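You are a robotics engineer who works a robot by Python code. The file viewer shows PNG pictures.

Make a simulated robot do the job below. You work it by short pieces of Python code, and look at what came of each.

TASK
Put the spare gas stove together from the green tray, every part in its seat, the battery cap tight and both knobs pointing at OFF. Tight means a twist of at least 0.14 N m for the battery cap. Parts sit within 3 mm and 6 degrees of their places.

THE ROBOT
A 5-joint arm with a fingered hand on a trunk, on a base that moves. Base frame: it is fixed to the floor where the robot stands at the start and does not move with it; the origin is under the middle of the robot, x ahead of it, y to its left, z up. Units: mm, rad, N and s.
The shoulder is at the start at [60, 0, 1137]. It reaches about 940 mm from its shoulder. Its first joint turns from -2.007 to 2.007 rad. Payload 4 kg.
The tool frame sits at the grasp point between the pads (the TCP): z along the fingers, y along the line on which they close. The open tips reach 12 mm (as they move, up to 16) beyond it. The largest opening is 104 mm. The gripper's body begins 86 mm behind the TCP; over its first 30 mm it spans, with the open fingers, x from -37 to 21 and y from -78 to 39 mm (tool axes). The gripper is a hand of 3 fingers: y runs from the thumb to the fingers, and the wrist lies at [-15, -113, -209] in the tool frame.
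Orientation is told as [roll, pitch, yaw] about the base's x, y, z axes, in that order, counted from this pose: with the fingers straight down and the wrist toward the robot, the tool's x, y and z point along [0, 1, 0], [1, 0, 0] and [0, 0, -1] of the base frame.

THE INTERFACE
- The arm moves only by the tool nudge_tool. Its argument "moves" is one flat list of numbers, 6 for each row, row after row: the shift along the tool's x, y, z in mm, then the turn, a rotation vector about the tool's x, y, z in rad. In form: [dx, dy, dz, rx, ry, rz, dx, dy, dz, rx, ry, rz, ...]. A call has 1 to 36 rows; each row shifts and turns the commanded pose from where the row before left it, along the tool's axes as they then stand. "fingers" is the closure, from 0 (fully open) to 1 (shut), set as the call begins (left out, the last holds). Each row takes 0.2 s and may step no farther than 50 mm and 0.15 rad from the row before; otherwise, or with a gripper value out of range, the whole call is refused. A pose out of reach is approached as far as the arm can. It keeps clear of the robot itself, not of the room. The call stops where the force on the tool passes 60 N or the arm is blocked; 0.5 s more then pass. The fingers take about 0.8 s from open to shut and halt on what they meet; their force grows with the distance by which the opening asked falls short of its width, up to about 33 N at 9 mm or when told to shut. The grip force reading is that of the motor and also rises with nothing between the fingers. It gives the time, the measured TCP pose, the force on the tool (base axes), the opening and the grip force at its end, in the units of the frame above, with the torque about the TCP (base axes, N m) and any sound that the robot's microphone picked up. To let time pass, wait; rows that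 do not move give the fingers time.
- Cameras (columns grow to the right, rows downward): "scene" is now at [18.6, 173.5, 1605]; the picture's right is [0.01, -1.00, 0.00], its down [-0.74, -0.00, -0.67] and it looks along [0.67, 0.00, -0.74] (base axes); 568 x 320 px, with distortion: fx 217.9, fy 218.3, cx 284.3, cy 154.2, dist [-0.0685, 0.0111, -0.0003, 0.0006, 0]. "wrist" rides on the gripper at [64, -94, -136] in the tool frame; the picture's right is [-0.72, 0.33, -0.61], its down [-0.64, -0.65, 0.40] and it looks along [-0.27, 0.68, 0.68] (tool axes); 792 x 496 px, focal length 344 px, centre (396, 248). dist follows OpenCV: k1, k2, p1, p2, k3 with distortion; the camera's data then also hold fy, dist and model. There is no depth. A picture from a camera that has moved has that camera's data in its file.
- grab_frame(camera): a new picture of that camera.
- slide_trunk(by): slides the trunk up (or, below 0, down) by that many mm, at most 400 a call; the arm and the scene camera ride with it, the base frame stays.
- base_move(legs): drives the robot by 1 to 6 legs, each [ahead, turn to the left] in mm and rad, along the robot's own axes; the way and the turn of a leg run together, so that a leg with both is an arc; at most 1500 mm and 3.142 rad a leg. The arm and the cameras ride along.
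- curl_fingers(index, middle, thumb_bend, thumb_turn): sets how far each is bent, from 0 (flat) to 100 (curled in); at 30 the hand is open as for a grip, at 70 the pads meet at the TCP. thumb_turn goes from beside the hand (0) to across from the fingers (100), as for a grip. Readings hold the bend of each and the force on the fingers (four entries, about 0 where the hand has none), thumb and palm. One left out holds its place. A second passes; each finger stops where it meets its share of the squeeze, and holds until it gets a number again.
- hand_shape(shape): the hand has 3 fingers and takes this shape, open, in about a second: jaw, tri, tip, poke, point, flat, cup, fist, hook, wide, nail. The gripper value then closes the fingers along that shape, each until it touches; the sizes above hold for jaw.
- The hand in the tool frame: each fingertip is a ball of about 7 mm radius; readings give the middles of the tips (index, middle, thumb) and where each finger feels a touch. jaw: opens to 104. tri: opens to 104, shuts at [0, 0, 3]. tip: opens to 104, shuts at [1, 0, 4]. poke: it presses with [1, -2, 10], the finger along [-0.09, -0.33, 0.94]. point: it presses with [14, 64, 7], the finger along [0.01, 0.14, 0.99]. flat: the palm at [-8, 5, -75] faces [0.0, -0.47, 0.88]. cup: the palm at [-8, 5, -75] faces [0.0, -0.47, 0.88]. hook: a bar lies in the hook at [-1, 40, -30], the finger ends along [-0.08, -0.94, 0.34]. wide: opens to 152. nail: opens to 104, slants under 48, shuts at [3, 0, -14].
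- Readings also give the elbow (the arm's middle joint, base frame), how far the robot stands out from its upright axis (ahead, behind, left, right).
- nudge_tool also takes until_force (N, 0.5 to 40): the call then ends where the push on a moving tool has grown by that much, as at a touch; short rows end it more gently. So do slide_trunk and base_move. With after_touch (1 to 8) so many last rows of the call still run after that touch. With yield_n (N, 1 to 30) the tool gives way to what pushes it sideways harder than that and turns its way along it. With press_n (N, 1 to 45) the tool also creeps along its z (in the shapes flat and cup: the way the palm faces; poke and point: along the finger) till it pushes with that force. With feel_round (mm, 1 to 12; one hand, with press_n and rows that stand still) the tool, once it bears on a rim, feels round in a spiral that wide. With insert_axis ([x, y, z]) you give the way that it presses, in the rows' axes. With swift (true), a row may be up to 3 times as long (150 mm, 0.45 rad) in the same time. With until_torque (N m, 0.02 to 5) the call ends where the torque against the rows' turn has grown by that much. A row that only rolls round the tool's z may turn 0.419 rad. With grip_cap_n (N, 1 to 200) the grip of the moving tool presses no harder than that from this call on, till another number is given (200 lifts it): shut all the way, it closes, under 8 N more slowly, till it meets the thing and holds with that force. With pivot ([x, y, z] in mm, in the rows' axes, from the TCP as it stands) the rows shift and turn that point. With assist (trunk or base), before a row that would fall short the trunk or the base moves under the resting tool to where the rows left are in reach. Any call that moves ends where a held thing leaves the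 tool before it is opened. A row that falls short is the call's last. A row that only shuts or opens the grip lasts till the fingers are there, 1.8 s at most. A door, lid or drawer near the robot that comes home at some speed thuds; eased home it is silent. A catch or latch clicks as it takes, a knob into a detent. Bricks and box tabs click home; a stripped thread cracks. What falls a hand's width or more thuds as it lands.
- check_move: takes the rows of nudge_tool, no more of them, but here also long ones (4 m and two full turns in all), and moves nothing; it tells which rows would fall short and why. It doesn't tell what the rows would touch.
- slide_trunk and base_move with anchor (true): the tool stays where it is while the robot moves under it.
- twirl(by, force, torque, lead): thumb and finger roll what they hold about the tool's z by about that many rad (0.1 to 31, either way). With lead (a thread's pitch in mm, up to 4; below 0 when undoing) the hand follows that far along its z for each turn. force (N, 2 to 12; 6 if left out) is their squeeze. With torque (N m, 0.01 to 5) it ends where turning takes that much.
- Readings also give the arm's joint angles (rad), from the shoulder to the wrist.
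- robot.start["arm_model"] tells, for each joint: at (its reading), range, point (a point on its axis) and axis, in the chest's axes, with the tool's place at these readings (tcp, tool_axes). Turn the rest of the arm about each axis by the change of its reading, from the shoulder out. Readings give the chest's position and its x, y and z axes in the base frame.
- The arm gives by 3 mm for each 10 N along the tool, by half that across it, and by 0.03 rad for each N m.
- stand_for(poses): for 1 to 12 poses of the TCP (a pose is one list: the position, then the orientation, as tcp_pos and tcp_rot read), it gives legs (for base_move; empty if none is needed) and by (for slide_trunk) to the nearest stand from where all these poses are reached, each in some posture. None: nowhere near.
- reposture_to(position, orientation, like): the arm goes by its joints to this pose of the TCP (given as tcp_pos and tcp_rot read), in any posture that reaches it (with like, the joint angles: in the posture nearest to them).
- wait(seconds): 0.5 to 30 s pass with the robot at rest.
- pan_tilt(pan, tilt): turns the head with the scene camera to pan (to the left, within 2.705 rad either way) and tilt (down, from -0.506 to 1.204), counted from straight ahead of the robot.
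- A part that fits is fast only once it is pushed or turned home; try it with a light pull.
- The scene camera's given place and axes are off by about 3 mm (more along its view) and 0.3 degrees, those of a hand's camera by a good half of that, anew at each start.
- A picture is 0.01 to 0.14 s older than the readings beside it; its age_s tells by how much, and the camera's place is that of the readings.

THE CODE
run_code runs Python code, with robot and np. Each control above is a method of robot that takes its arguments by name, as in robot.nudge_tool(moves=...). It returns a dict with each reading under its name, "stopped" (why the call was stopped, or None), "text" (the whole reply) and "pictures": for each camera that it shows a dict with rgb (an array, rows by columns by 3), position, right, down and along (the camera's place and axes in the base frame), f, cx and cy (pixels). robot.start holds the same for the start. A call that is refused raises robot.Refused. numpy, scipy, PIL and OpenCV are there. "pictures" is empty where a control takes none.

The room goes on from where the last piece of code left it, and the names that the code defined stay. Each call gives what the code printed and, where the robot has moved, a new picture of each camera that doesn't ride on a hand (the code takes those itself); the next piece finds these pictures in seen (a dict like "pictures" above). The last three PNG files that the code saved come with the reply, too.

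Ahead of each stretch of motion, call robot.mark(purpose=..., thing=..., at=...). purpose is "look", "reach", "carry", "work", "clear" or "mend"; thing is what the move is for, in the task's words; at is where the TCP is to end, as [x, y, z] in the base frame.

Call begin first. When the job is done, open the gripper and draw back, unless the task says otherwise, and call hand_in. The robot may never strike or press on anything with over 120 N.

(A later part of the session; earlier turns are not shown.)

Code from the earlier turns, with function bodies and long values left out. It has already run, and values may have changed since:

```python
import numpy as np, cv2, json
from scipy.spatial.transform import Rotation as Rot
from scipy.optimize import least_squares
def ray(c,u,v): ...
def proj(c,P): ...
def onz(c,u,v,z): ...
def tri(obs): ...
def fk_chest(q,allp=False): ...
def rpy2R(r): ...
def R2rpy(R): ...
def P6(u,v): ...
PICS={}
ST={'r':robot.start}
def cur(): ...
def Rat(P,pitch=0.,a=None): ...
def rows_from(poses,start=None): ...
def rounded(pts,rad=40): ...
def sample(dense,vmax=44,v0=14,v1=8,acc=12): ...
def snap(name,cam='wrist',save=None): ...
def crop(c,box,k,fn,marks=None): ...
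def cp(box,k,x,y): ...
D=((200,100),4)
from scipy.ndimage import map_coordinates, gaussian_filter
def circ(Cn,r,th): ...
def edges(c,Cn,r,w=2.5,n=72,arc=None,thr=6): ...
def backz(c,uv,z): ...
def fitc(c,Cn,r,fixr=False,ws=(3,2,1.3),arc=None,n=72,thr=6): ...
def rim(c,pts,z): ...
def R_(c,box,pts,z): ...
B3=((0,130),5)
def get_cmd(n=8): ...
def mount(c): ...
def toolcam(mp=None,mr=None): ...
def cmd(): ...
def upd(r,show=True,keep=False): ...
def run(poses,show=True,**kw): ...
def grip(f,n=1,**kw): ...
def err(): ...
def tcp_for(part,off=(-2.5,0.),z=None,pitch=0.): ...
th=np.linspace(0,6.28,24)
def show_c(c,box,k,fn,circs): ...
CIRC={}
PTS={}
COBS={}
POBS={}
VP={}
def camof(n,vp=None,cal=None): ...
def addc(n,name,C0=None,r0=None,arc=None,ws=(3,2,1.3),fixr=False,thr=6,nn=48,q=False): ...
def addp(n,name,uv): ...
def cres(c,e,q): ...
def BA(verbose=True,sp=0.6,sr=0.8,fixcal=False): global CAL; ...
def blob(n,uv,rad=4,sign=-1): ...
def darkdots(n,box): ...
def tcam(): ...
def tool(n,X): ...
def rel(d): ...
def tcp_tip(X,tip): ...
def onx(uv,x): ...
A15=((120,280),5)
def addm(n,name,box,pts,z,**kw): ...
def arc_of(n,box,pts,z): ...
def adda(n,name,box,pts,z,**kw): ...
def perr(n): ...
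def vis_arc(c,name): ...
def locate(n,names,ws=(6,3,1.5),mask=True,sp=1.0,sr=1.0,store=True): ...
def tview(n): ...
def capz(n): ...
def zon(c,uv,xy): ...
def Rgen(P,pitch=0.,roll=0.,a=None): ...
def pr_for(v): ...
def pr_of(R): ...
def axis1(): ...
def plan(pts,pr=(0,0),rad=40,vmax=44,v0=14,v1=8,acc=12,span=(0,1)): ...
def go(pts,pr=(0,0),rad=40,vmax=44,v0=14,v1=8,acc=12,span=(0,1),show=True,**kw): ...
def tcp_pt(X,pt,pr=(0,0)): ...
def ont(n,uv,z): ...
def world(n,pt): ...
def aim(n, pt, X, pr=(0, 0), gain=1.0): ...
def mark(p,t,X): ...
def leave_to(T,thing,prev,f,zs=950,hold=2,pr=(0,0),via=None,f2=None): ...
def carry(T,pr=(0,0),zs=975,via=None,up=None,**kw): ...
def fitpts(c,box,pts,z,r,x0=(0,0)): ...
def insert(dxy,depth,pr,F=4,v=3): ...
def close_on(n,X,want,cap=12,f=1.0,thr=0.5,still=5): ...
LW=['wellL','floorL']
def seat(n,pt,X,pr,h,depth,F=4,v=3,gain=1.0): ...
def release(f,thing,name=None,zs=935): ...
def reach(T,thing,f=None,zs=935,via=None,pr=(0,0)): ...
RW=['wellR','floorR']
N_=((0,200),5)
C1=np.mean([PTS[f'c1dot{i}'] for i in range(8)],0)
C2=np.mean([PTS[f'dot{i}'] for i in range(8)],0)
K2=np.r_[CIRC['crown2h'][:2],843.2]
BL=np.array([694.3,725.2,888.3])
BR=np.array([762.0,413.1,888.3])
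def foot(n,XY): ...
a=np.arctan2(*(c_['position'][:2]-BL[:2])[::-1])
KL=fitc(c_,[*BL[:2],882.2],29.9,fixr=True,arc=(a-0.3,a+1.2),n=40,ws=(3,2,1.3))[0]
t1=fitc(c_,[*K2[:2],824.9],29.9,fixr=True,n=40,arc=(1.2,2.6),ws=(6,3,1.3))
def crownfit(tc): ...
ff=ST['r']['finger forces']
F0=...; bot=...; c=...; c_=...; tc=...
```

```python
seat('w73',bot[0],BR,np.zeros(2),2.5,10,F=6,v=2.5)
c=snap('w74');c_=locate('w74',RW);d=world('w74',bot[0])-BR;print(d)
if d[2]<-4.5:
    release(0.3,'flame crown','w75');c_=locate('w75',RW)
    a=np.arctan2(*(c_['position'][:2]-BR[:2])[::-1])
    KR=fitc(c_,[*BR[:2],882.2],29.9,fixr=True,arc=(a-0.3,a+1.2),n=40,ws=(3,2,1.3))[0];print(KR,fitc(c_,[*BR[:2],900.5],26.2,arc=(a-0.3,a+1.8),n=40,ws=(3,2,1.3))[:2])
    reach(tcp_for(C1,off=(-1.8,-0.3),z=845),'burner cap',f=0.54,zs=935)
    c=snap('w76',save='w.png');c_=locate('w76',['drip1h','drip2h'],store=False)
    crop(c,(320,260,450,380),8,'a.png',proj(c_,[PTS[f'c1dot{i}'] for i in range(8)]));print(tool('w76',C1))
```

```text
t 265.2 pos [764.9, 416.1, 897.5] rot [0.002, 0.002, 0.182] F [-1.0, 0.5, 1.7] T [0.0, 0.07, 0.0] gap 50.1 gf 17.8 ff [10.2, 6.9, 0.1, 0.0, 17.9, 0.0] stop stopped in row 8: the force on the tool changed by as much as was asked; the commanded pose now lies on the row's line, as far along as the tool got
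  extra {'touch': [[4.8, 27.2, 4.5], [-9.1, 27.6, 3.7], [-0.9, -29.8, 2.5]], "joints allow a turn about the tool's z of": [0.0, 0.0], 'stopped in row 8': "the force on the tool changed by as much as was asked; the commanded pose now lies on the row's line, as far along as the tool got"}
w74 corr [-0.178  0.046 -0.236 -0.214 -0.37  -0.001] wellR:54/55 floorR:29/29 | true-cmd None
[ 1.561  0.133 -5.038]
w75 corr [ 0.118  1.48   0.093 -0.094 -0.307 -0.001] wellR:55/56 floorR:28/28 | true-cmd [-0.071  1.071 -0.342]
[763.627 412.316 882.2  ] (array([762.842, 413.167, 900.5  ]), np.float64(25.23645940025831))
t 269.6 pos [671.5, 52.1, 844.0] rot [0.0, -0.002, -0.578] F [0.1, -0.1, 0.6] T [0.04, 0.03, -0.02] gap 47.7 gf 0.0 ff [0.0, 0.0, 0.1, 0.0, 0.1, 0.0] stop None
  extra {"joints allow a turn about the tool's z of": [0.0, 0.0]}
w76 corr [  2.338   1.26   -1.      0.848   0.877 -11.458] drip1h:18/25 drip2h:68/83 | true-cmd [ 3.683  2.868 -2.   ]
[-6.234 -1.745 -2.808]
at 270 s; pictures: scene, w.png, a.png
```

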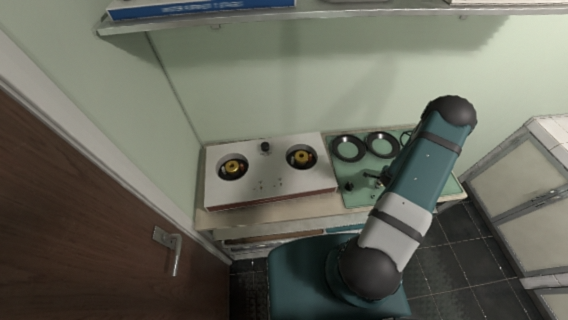

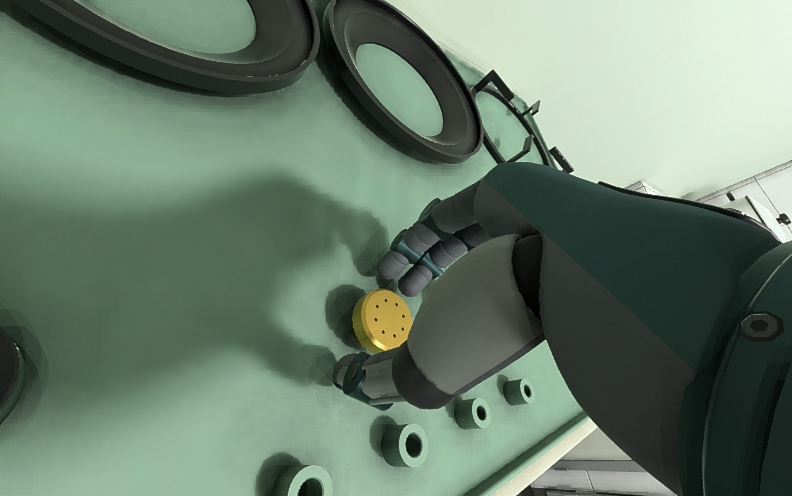

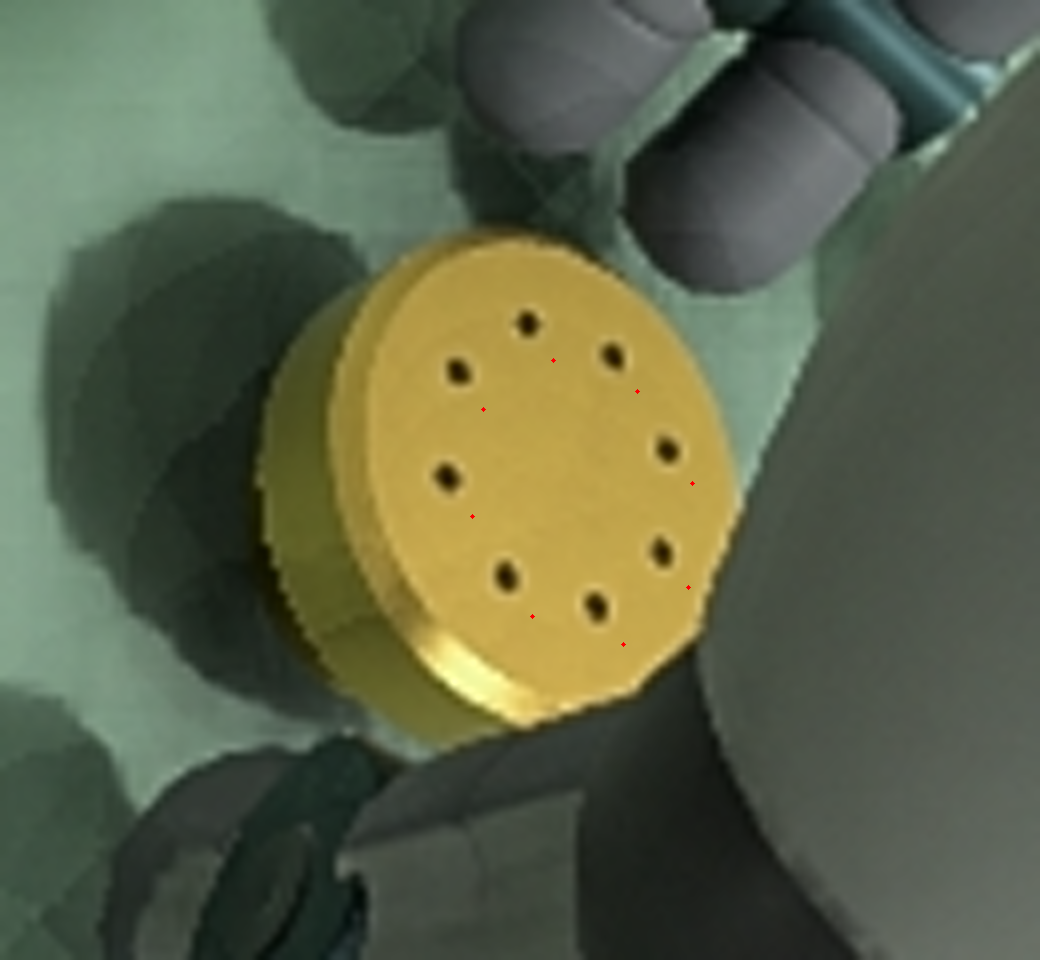

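```python
Z_=((320,260),8)
D1=np.array([PTS[f'c1dot{i}'] for i in range(8)]);RDOT=np.linalg.norm((D1-D1.mean(0))[:,:2],axis=1).mean();D2=np.array([PTS[f'dot{i}'] for i in range(8)]);print(RDOT,np.linalg.norm((D2-D2.mean(0))[:,:2],axis=1).mean())
def dotpose(n,z0,box=(362,288,410,345),tilt=False):
    tc=tview(n);dd=darkdots(n,box);dd=np.array([blob(n,d,3) for d in dd])
    Q=backz(tc,dd,z0);m=np.median(Q[:,:2],0)
    o=least_squares(lambda x:np.linalg.norm(Q[:,:2]-x,axis=1)-RDOT,m,loss='cauchy',f_scale=0.3);ok=np.abs(o.fun)<0.7;dd=dd[ok];Q=Q[ok]
    ang=np.arctan2(*(Q[:,:2]-o.x).T[::-1]);a0=np.angle(np.exp(8j*ang).sum())/8;k=np.round((ang-a0)/(np.pi/4))
    def f(x):
        L=np.c_[RDOT*np.cos(x[3]+k*np.pi/4),RDOT*np.sin(x[3]+k*np.pi/4),0*k]@Rot.from_rotvec([x[4],x[5],0]).as_matrix().T+x[:3]
        return np.r_[(proj(tc,L)-dd).ravel()/0.08,(x[2]-z0)/1.0,x[4:]/(0.1 if tilt else 0.002)]
    o=least_squares(f,[*o.x,z0,a0,0,0]);print(n,'dots',len(dd),o.x,'rms',np.sqrt(np.mean(o.fun**2)).round(2));return o.x
x=dotpose('w76',-1.5)
VP['w76']=np.zeros(6)
close_on('w76',world('w76',x[:3]),[-1.8,-0.3,-1.3],cap=14)
c=snap('w77');x=dotpose('w77',-1.3,tilt=True);ff=ST['r']['finger forces'];crop(c,(320,260,450,380),8,'b.png')
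KL=np.array([695.0,725.4,900.5])
if ff[4]>3 and ff[0]+ff[1]>3 and ST['r']['finger_gap']>20:
    T=tcp_pt(KL+[0,0,7],[*x[:2],x[2]+21.2]);mark('carry','burner cap',[T[0],T[1],908])
    carry(T,zs=955)
    c=snap('w78',save='w.png');c_=locate('w78',LW,mask=True);x=dotpose('w78',x[2],tilt=True);crop(c,(280,240,460,420),6,'a.png')
```

```text
8.999385305728778 8.992228250304397
w76 dots 8 [-3.392 -1.133 -3.254  0.049  0.    -0.001] rms 0.84
shift [-1.571 -0.876  1.952]
t 271.3 pos [669.8, 50.0, 844.9] rot [-0.001, -0.003, -0.578] F [-0.3, 0.0, 0.5] T [0.01, 0.03, 0.0] gap 26.3 gf 9.7 ff [4.5, 3.9, 0.0, 0.0, 8.0, 0.0] stop None
  extra {'mean force': [-0.17, 0.16, 0.24], 'touch': [[4.2, 14.0, 2.5], [-10.1, 13.9, 3.7], [-0.9, -15.5, 3.8]], "joints allow a turn about the tool's z of": [0.0, 0.0]}
  tips [[6.2, 18.8, 3.2], [-12.7, 19.0, 4.0], [-0.3, -21.0, 2.9]]
w77 dots 7 [-2.901 -0.144 -0.93   0.08   0.005  0.014] rms 0.66
t 276.0 pos [693.0, 729.0, 928.4] rot [0.001, -0.001, 0.741] F [0.5, -0.1, -1.0] T [0.04, 0.03, 0.0] gap 24.3 gf 9.8 ff [5.1, 4.4, 0.0, 0.0, 8.1, 0.0] stop None
  extra {'touch': [[4.2, 13.8, 4.2], [-9.5, 14.6, 4.8], [0.0, -16.0, 3.1]], "joints allow a turn about the tool's z of": [0.0, 0.0]}
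w78 corr [ 0.088 -1.152 -0.401 -0.034 -0.287 -0.002] wellL:57/57 floorL:30/32 | true-cmd [-0.057  0.213  0.229]
w78 dots 2 [ 5.493  2.57  -0.773 -0.144  0.453  0.103] rms 1.76
at 276 s; pictures: scene, b.png, w.png, a.png
```

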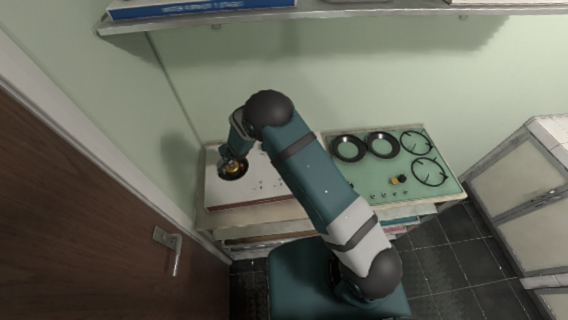

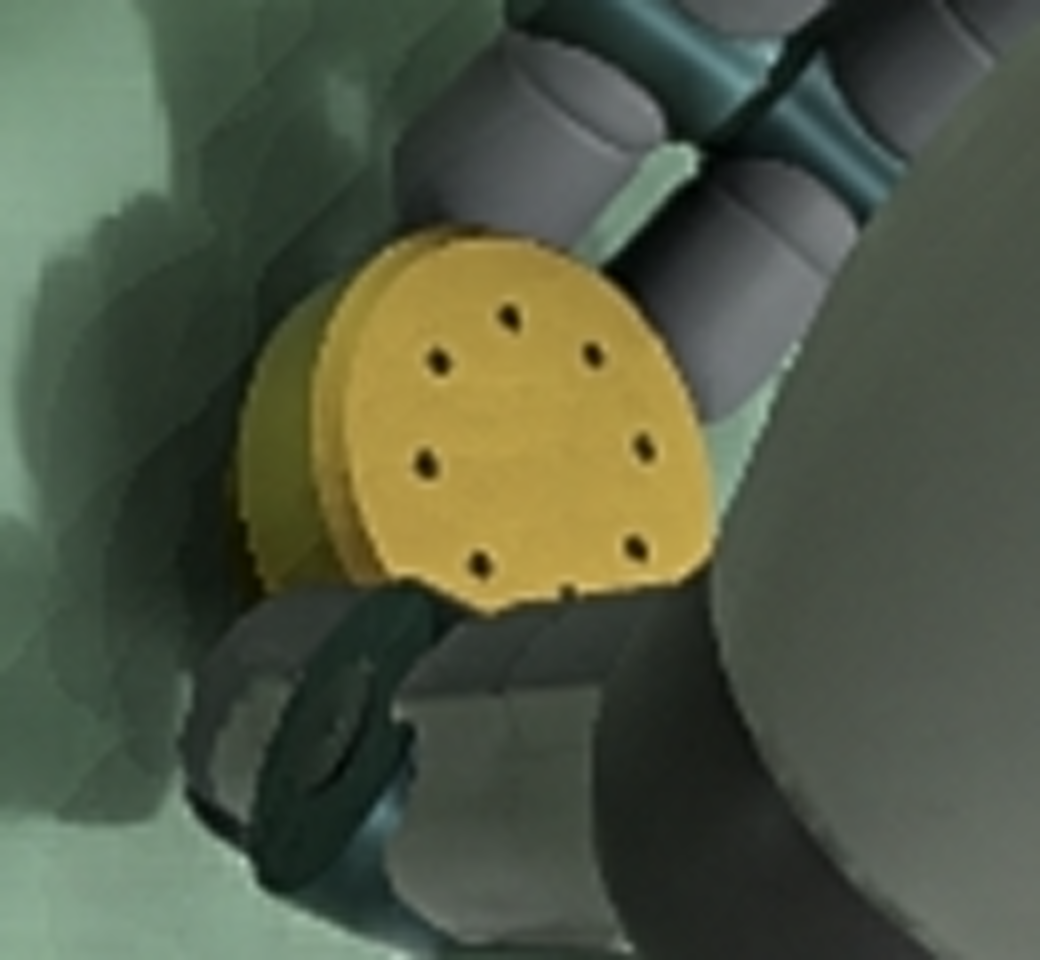

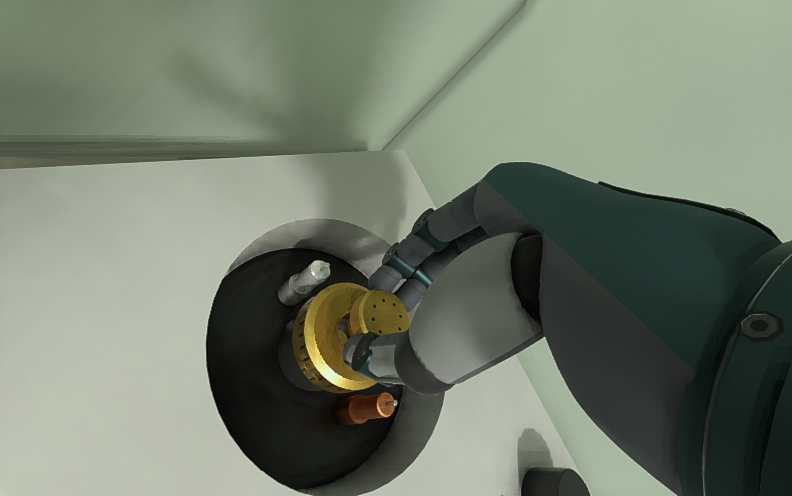

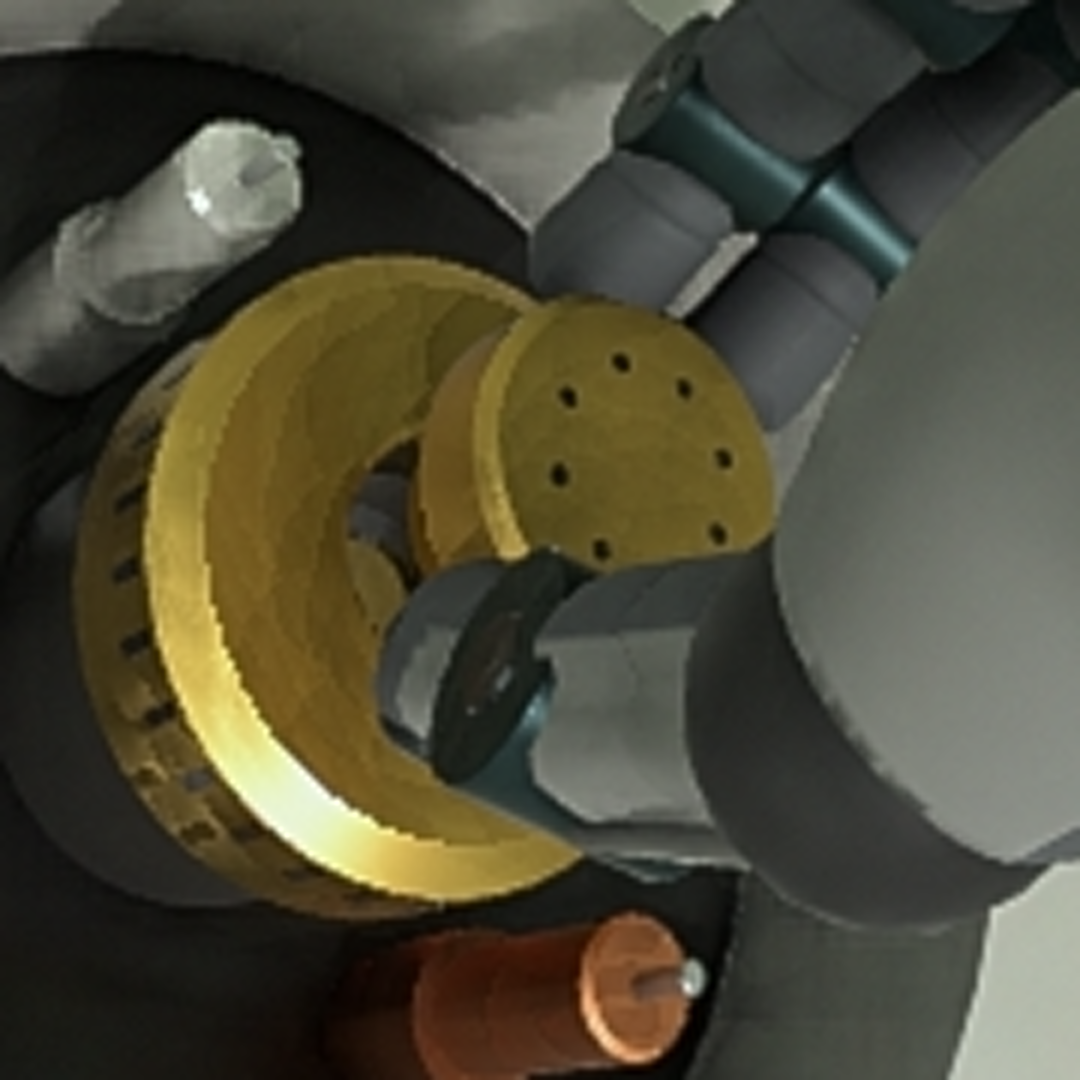

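```python
def dotpose2(n,dd,z0,tilt=True,sz=0.7):
    tc=tview(n);dd=np.array([blob(n,d,3) for d in dd]);Q=backz(tc,dd,z0)
    o=least_squares(lambda x:np.linalg.norm(Q[:,:2]-x,axis=1)-RDOT,Q[:,:2].mean(0))
    ang=np.arctan2(*(Q[:,:2]-o.x).T[::-1]);a0=np.angle(np.exp(8j*ang).sum())/8;k=np.round((ang-a0)/(np.pi/4))
    def f(x):
        L=np.c_[RDOT*np.cos(x[3]+k*np.pi/4),RDOT*np.sin(x[3]+k*np.pi/4),0*k]@Rot.from_rotvec([x[4],x[5],0]).as_matrix().T+x[:3]
        return np.r_[(proj(tc,L)-dd).ravel()/0.08,(x[2]-z0)/sz,x[4:]/(0.1 if tilt else 0.002)]
    o=least_squares(f,[*o.x,z0,a0,0,0]);print(n,'dots',len(dd),o.x,'rms',np.sqrt(np.mean(o.fun**2)).round(2));return o.x
AA=((280,240),6)
x=dotpose2('w78',[cp(*AA,*p) for p in[(620,362),(684,388),(724,458),(717,535),(601,550),(559,473),(568,396)]],-1.0)
v=Rot.from_rotvec([x[4],x[5],0]).apply([0,0,1]);END=x[:3]+21.2*v;print(END,v)
a=np.arctan2(*(c_['position'][:2]-KL[:2])[::-1])
def crowntop(n,K):
    c_=camof(n);a=np.arctan2(*(c_['position'][:2]-K[:2])[::-1])
    for z in(899.5,900.5,901.5):
        t=fitc(c_,[*K[:2],z],26.2,arc=(a-1.7,a+1.3),n=50,ws=(3,2,1.3));ch=fitc(c_,[*K[:2],z-3],29.9,arc=(a-1.7,a+1.3),n=50,ws=(3,2,1.3));print(t[0],round(t[1],2),ch[0],round(ch[1],2))
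    return fitc(c_,[*K[:2],897.5],29.9,arc=(a-1.7,a+1.3),n=50,ws=(3,2,1.3),fixr=True)[0]
k=crowntop('w78',KL);print(k);KL[:2]=k[:2]
seat('w78',END,KL,pr_for(v)*0.7,2.5,10.5,F=4,v=2.5)
c=snap('w79');c_=locate('w79',LW);print(world('w79',END)-KL);crop(c,(280,240,460,420),6,'a.png')
```

```text
w78 dots 7 [-3.191 -0.328 -0.701  0.065 -0.001  0.003] rms 0.76
[-3.13  -0.313 20.499] [0.003 0.001 1.   ]
[695.577 725.356 899.5  ] 26.12 [695.516 725.333 896.5  ] 30.27
[694.872 725.259 900.5  ] 25.96 [694.825 725.238 897.5  ] 30.09
[694.168 725.162 901.5  ] 25.8 [694.133 725.144 898.5  ] 29.91
[694.578 725.254 897.5  ]
t 278.4 pos [693.4, 728.0, 911.3] rot [0.003, -0.001, 0.741] F [-0.3, -0.1, 0.5] T [-0.02, 0.06, 0.02] gap 24.7 gf 9.5 ff [5.0, 4.6, 0.0, 0.1, 9.3, 0.0] stop stopped in row 9: the force on the tool changed by as much as was asked; the commanded pose now lies on the row's line, as far along as the tool got
  extra {'touch': [[4.2, 13.6, 2.5], [-10.2, 15.3, 3.9], [-0.4, -17.6, 3.7]], "joints allow a turn about the tool's z of": [0.0, 0.0], 'stopped in row 9': "the force on the tool changed by as much as was asked; the commanded pose now lies on the row's line, as far along as the tool got"}
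w79 corr [-0.738  0.13   0.975 -0.629 -0.086 -0.002] wellL:56/56 floorL:28/28 | true-cmd None
[-0.059  0.401 -8.732]
at 278 s; pictures: scene, a.png
```

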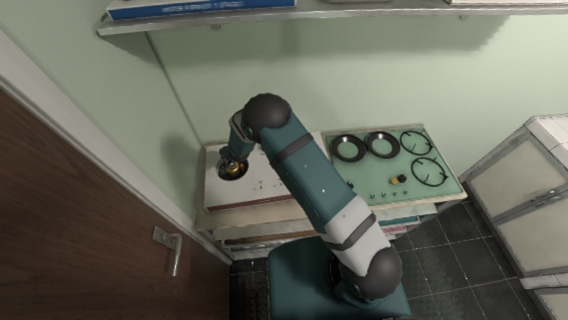

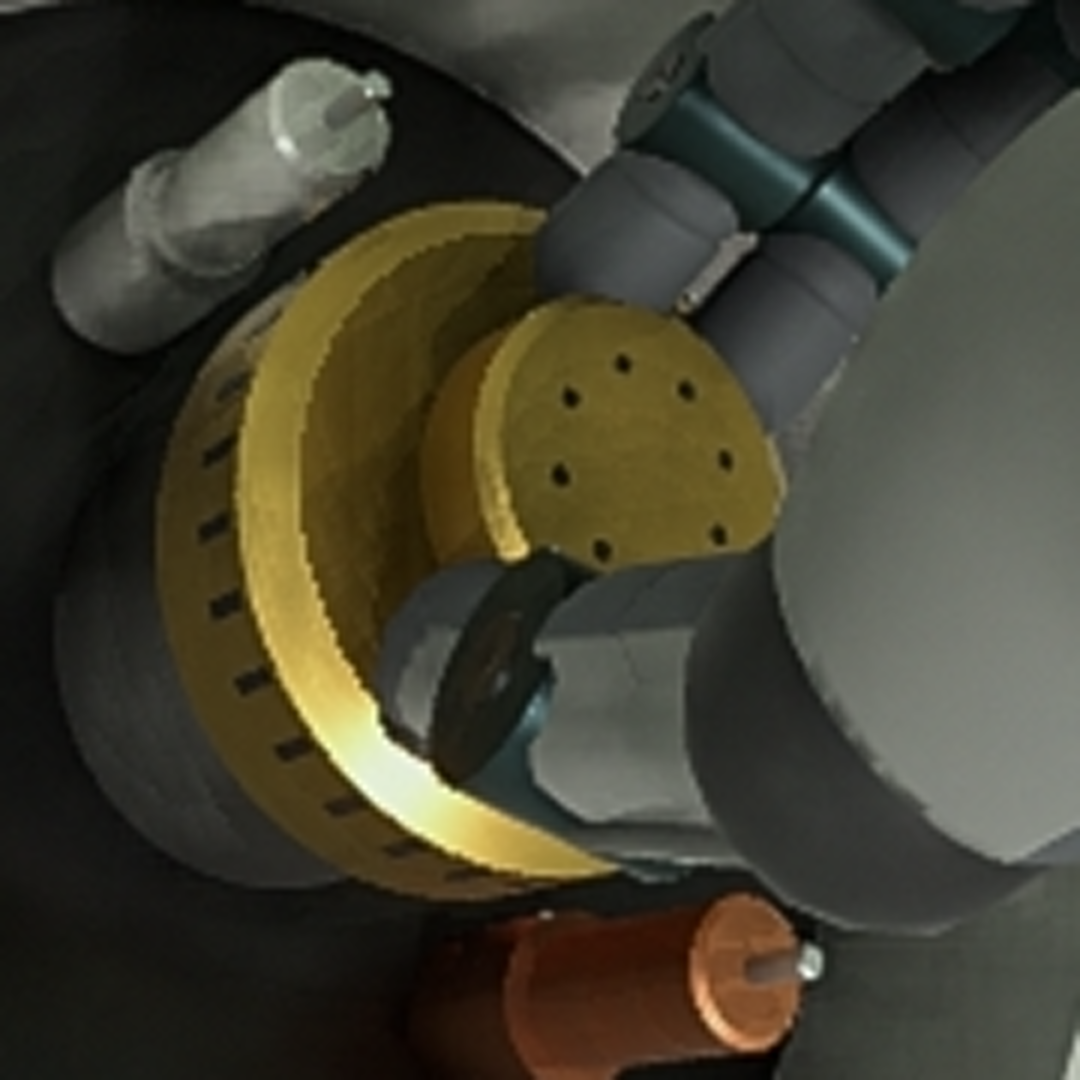

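```python
release(0.54,'burner cap','w80');c_=locate('w80',LW)
crop(PICS['w80'],(280,240,460,420),6,'a.png',proj(c_,circ([*KL[:2],909],RDOT,th)))
def dotz(n,K,zs=np.arange(906,915,0.5)):
    c_=camof(n);g=PICS[n]['rgb'][...,0];bh=cv2.morphologyEx(g,cv2.MORPH_BLACKHAT,cv2.getStructuringElement(cv2.MORPH_ELLIPSE,(9,9))).astype(float);bh=gaussian_filter(bh,0.8);best=(0,)
    for z in zs:
        for a in np.arange(0,np.pi/4,0.04):
            for dx in(-1,0,1):
                for dy in(-1,0,1):
                    p=proj(c_,circ([K[0]+dx,K[1]+dy,z],RDOT,a+np.arange(8)*np.pi/4));s_=map_coordinates(bh,[p[:,1],p[:,0]],order=1)
                    if np.sort(s_)[2:].sum()>best[0]:best=(np.sort(s_)[2:].sum(),p,s_)
    return [q for q,s_ in zip(best[1],best[2]) if s_>0.45*np.median(best[2])]
dd=dotz('w80',KL);x=dotpose2('w80',dd,tool('w80',[*KL[:2],909])[2],sz=3);print(world('w80',x[:3]),KL)
print([onz(c_,*np.mean([blob('w80',d,3) for d in dd],0),z) for z in(908,909,910,912)] if len(dd)==8 else len(dd))
```

```text
w80 corr [-0.684  0.111  0.885 -0.536 -0.16  -0.002] wellL:57/57 floorL:28/28 | true-cmd [ 0.27   0.342 -0.033]
w80 dots 8 [-3.322 -1.11   0.201  0.07   0.004  0.008] rms 0.55
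[694.139 725.011 911.875] [694.578 725.254 900.5  ]
[array([697.236, 725.384, 908.   ]), array([696.396, 725.272, 909.   ]), array([695.555, 725.16 , 910.   ]), array([693.873, 724.936, 912.   ])]
at 280 s; pictures: scene, a.png
```

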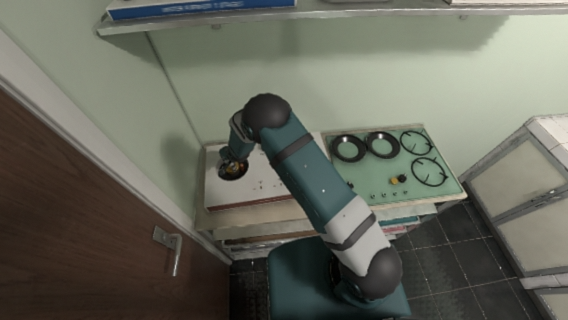

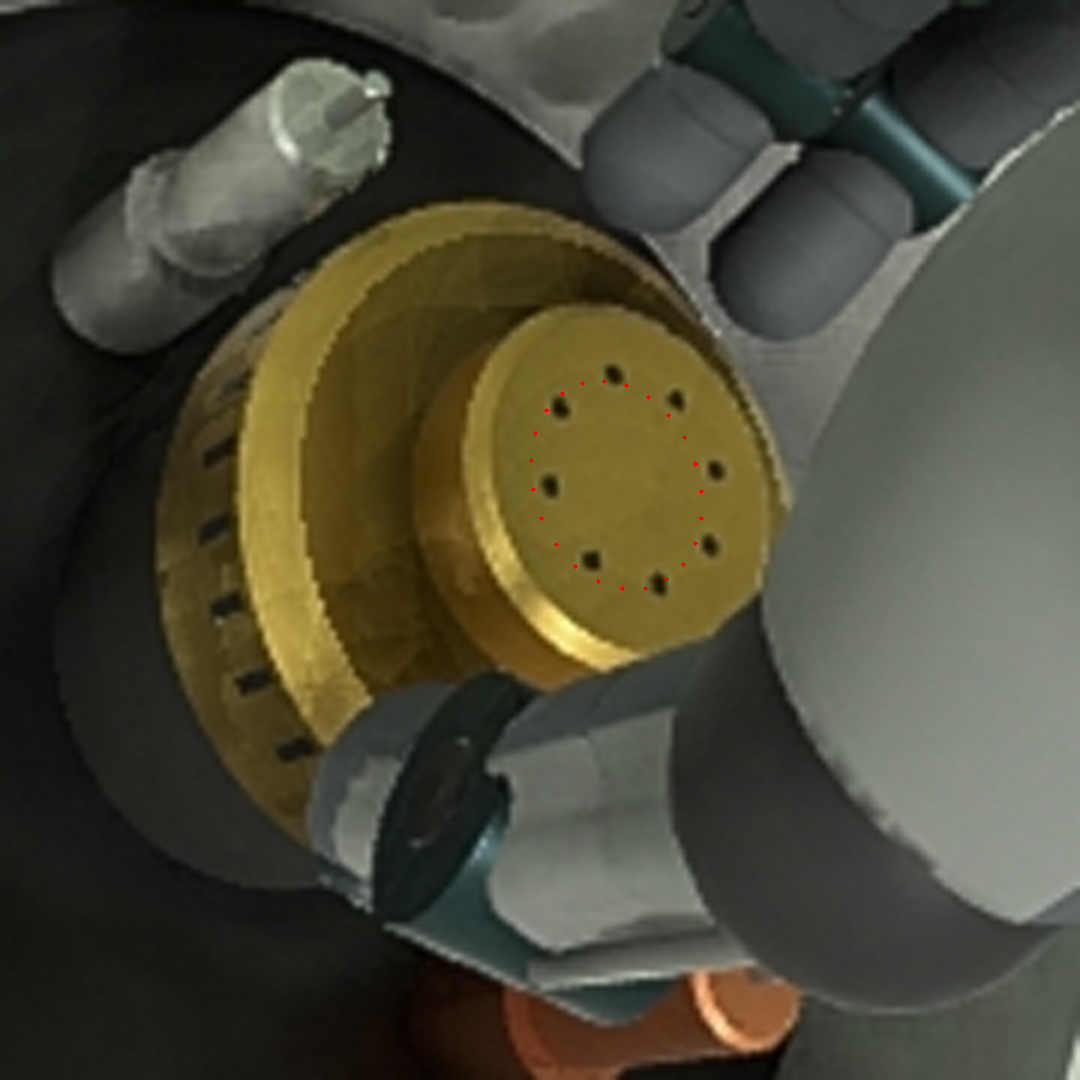

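```python
crop(PICS['w66'],(460,410,610,496),10,'a.png');crop(PICS['w61'],(370,400,460,475),12,'b.png')
def coax(n,Ctop,box,pts):
    c_=camof(n);uv=np.array([cp(*box,*p) for p in pts])
    o=least_squares(lambda x:np.linalg.norm(backz(c_,uv,Ctop[2]-x[0])[:,:2]-Ctop[:2],axis=1)-x[1],[8,16]);return o.x,np.abs(o.fun).max()
print('w42 cap2 disc bottom',coax('w42',C2,N_,[(1125,180),(1109,240),(1125,305),(1170,355),(1230,392),(1290,406),(1350,395)]))
print('w42 cap2 chamfer',coax('w42',C2,N_,[(1130,200),(1150,275),(1200,330),(1320,379),(1430,335),(1459,250)]))
Ct=world('w80',x[:3])
print('w80 disc bottom',coax('w80',Ct,AA,[(480,350),(435,395),(415,470),(428,560),(470,635),(500,665)]))
print('w80 chamfer',coax('w80',Ct,AA,[(520,325),(478,385),(464,470),(490,570),(545,640),(600,668)]))
print('w80 crown top',coax('w80',Ct,AA,[(480,233),(380,275),(315,380),(300,480),(325,610),(365,690)]))
print('w80 crown bottom',coax('w80',Ct,AA,[(185,410),(160,490),(160,580),(190,690),(250,785),(305,840)]))
print('w80 body foot',coax('w80',Ct,AA,[(56,620),(85,750),(160,845),(270,887)]))
```

```text
w42 cap2 disc bottom (array([ 8.916, 16.047]), np.float64(0.27423385902284636))
w42 cap2 chamfer (array([ 1.576, 16.005]), np.float64(0.29298001170910126))
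w80 disc bottom (array([ 9.63, 15.8 ]), np.float64(0.19753740284709487))
w80 chamfer (array([ 2.016, 15.852]), np.float64(0.22015810249792978))
w80 crown top (array([10.271, 25.953]), np.float64(0.2244406816539879))
w80 crown bottom (array([27.265, 29.954]), np.float64(0.31417211283756075))
w80 body foot (array([61.494, 24.516]), np.float64(0.26286312989059013))
at 280 s; pictures: a.png, b.png
```

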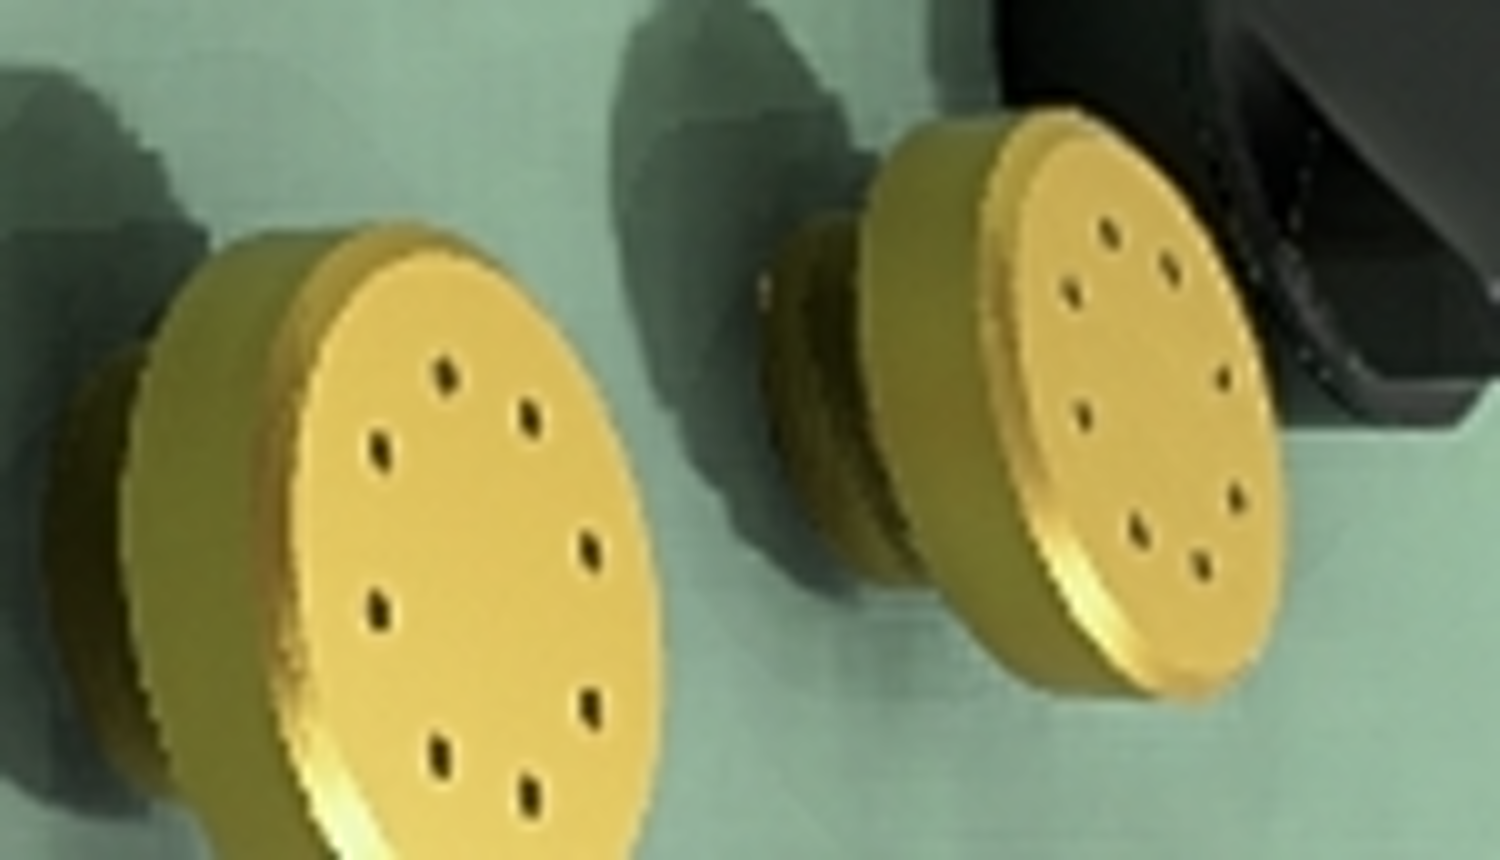

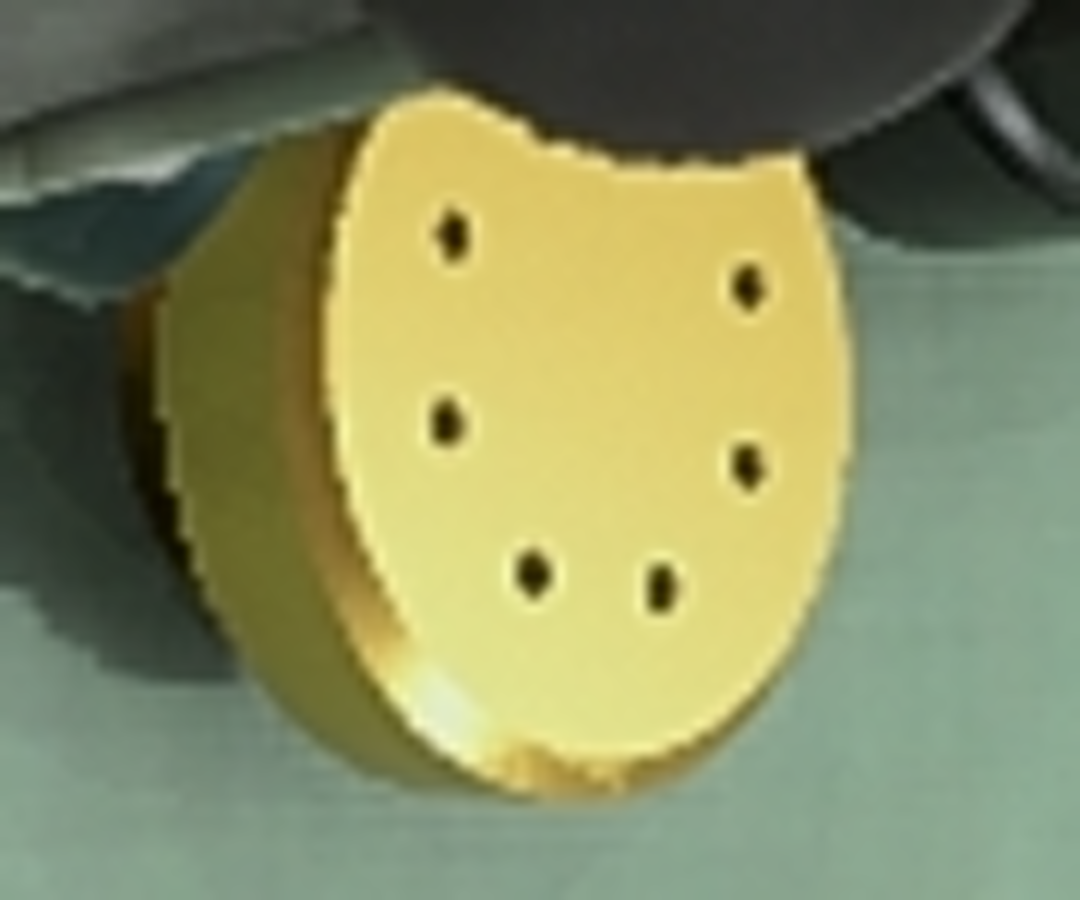

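```python
crop(PICS['w4'],(170,180,290,295),9,'a.png');crop(PICS['w6'],(95,140,225,260),9,'b.png');crop(PICS['w16'],(150,240,285,375),8,'c.png')
```

```text
at 280 s; pictures: a.png, b.png, c.png
```

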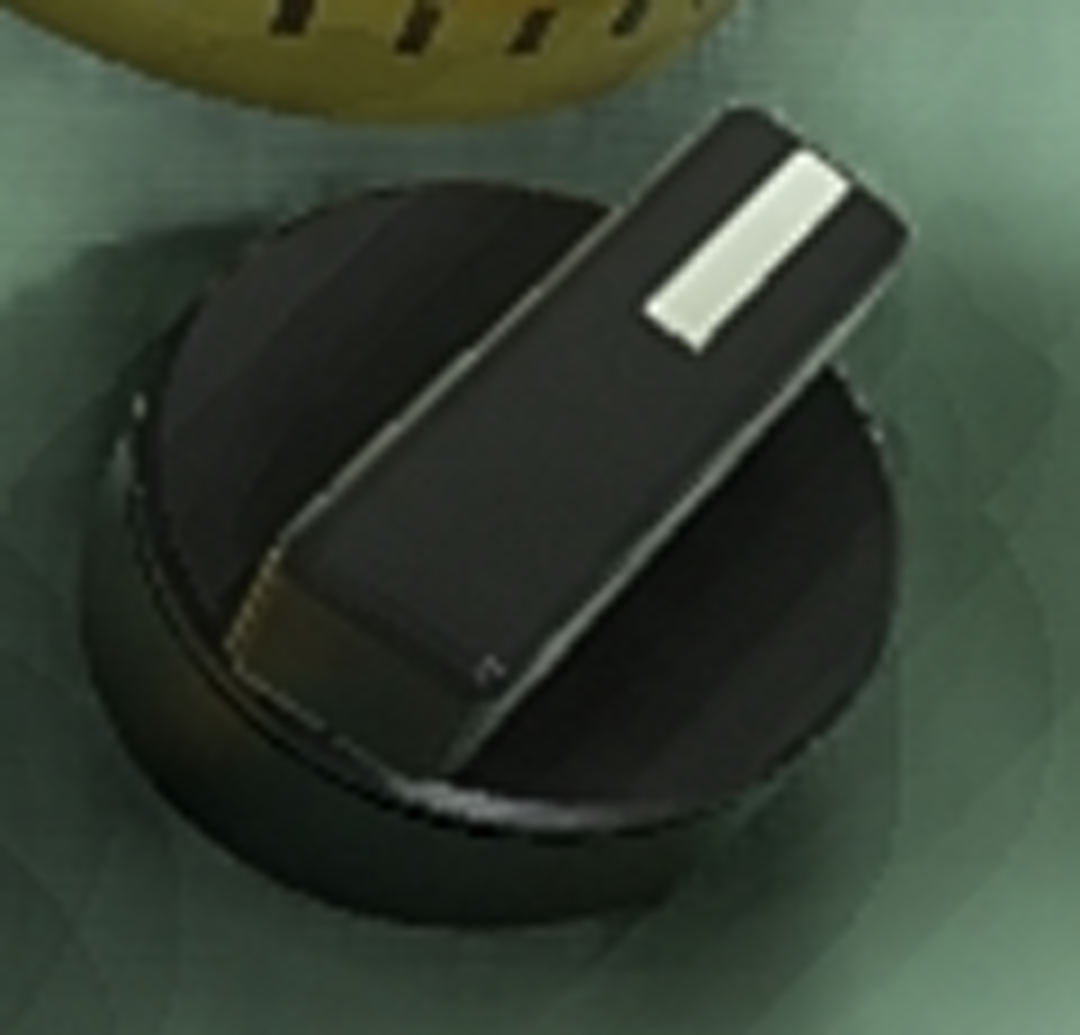

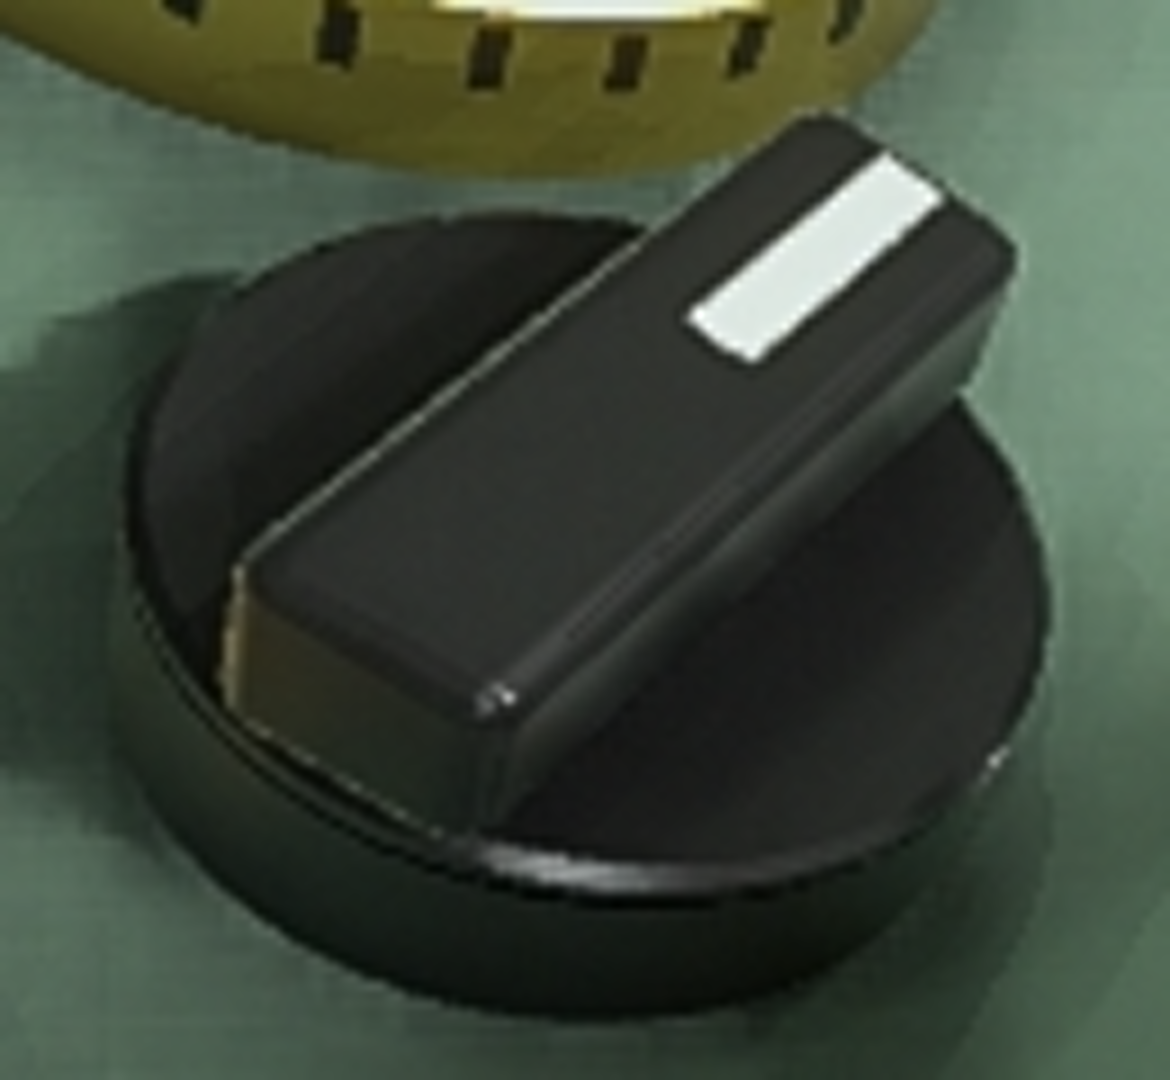

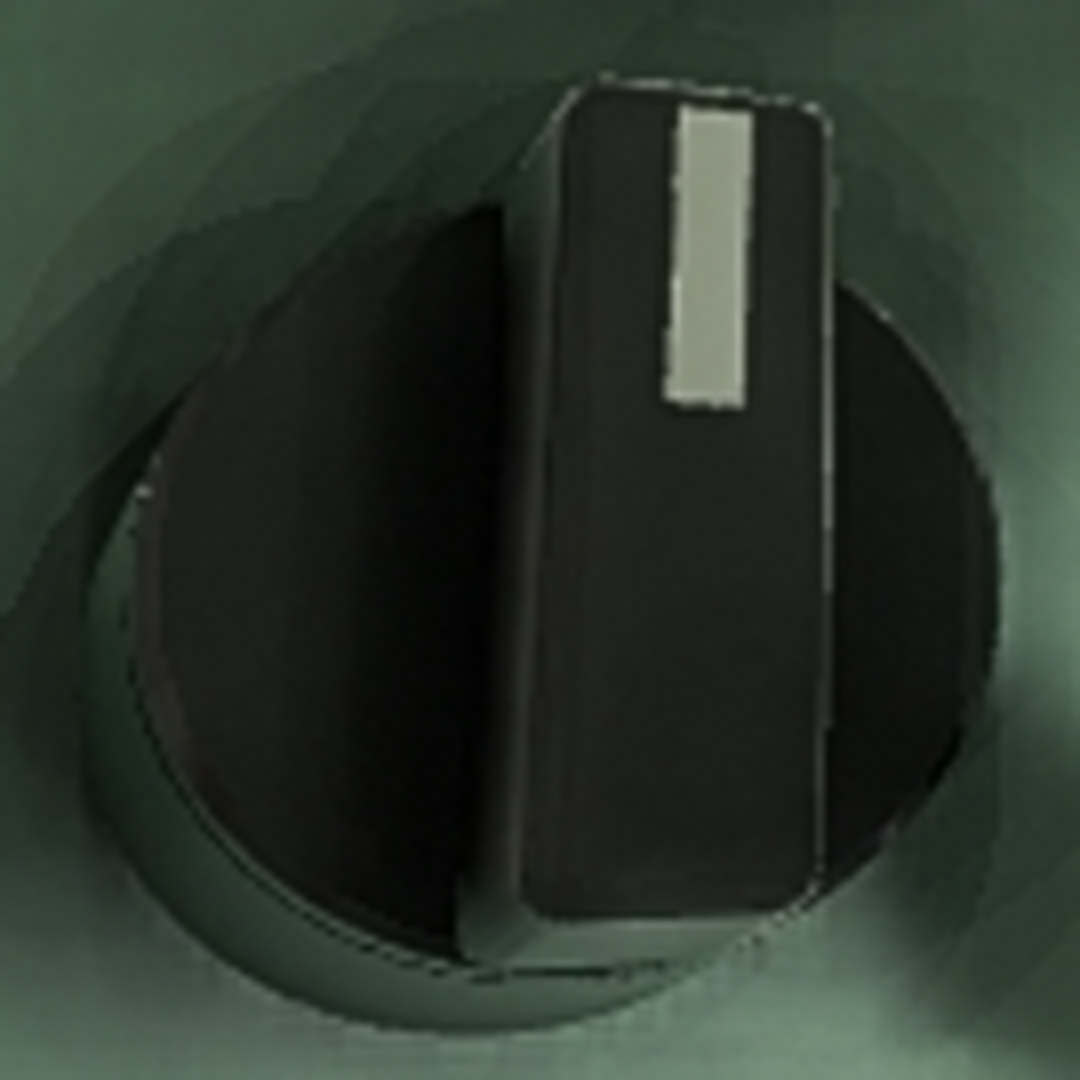

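```python
Ka=((170,180),9);Kb=((95,140),9);Kc=((150,240),8)
c4,c6,c16=camof('w4'),camof('w6'),camof('w16');c3=camof('w3')
k2a,e1_=tri([(c4,*cp(*Ka,671,331)),(c6,*cp(*Kb,719,340)),(c3,*cp(*B3,1080,663))]);k2b,e2_=tri([(c4,*cp(*Ka,826,167)),(c6,*cp(*Kb,914,174)),(c3,*cp(*B3,1158,583))]);print(k2a,e1_,k2b,e2_)
k1a,e1_=tri([(c16,*cp(*Kc,704,405)),(camof('w15'),*POBS[('w15','k1a')]),(camof('w2'),*POBS[('w2','k1a')])]);k1b,e2_=tri([(c16,*cp(*Kc,716,109)),(camof('w15'),*POBS[('w15','k1b')]),(camof('w2'),*POBS[('w2','k1b')])]);print(k1a,e1_,k1b,e2_)
ZK=855.5
for nm,c_,bx,a,b in(('k2',c4,Ka,(671,331),(826,167)),('k2',c6,Kb,(719,340),(914,174)),('k1',c16,Kc,(704,405),(716,109)),('k1',camof('w15'),A15,(411,233),(421,82))):
    d=onz(c_,*cp(*bx,*b),ZK)-onz(c_,*cp(*bx,*a),ZK);print(nm,np.arctan2(d[1],d[0]),onz(c_,*cp(*bx,*a),ZK),np.linalg.norm(d))
KN2,r_=R_(c4,Ka,[(82,600),(130,755),(300,885),(480,926),(660,905)],825.2);print('k2 base',KN2,r_,R_(c6,Kb,[(112,690),(200,860),(400,985),(590,1020),(800,980)],825.2))
KN1,r_=R_(c16,Kc,[(84,640),(90,790),(200,950),(450,1035),(620,1005)],825.2);print('k1 base',KN1,r_)
print('disc top',coax('w4',KN2,Ka,[(300,215),(470,180),(860,395),(898,560),(830,735)]),coax('w16',KN1,Kc,[(870,295),(960,420),(1000,590),(950,770)]))
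print('bar',[onz(c4,*cp(*Ka,*p),ZK)-KN2 for p in[(740,103),(912,232),(495,700),(278,555)]])
c1=camof('w1');print('spindle L',R_(c1,D,[(261,930),(268,947),(280,944)],895.3),[onz(c1,*cp(*D,301,918),z) for z in(905,907,909)],'tri',onz(c1,*cp(*D,346,878),895.3),onz(c1,*cp(*D,364,864),895.3))
d=CIRC['wellL'][:2]-CIRC['wellR'][:2];SA=np.arctan2(d[1],d[0])-np.pi/2;print('stove heading',SA)
crop(PICS['w39'],(0,385,100,475),10,'a.png');crop(PICS['w1'],(235,295,345,405),10,'b.png')
```

```text
[701.092 -67.667 856.311] [0.1621990320770976, 0.029298306947435244, 0.1343026057908244] [710.345 -77.792 857.074] [0.10475102230606469, 0.05044391748337244, 0.12358604276007862]
[648.623 192.508 855.112] [0.1651670308844814, 0.09088422969224494, 0.18614844823967786] [662.469 195.039 855.916] [0.045912173814618235, 0.0770427526131028, 0.032386437240106036]
k2 -0.8090931306849015 [701.379 -68.102 855.5  ] 14.301691648306376
k2 -0.8139964153890438 [701.641 -67.885 855.5  ] 14.38258257304733
k1 0.15448688172432617 [648.475 192.759 855.5  ] 14.423261176374147
k1 0.16702394394532388 [648.42  192.572 855.5  ] 14.324456198312339
k2 base [699.997 -66.809 825.2  ] 20.10253542580523 (array([699.356, -65.699, 825.2  ]), np.float64(19.04005148320858))
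k1 base [644.793 192.877 825.2  ] 18.163031772395122
disc top (array([-14.022,  19.082]), np.float64(0.6297527294447995)) (array([-17.77 ,  18.739]), np.float64(0.2077191238435674))
bar [array([15.054, -7.876, 30.3  ]), array([  7.311, -15.47 ,  30.3  ]), array([-17.892,  10.939,  30.3  ]), array([-9.897, 18.708, 30.3  ])]
spindle L (array([592.857, 581.236, 895.3  ]), np.float64(2.522007976353433)) [array([595.765, 581.354, 905.   ]), array([594.868, 581.251, 907.   ]), array([593.972, 581.149, 909.   ])] tri [613.116 585.481 895.3  ] [618.352 586.593 895.3  ]
stove heading 0.21298411723234523
at 280 s; pictures: a.png, b.png
```

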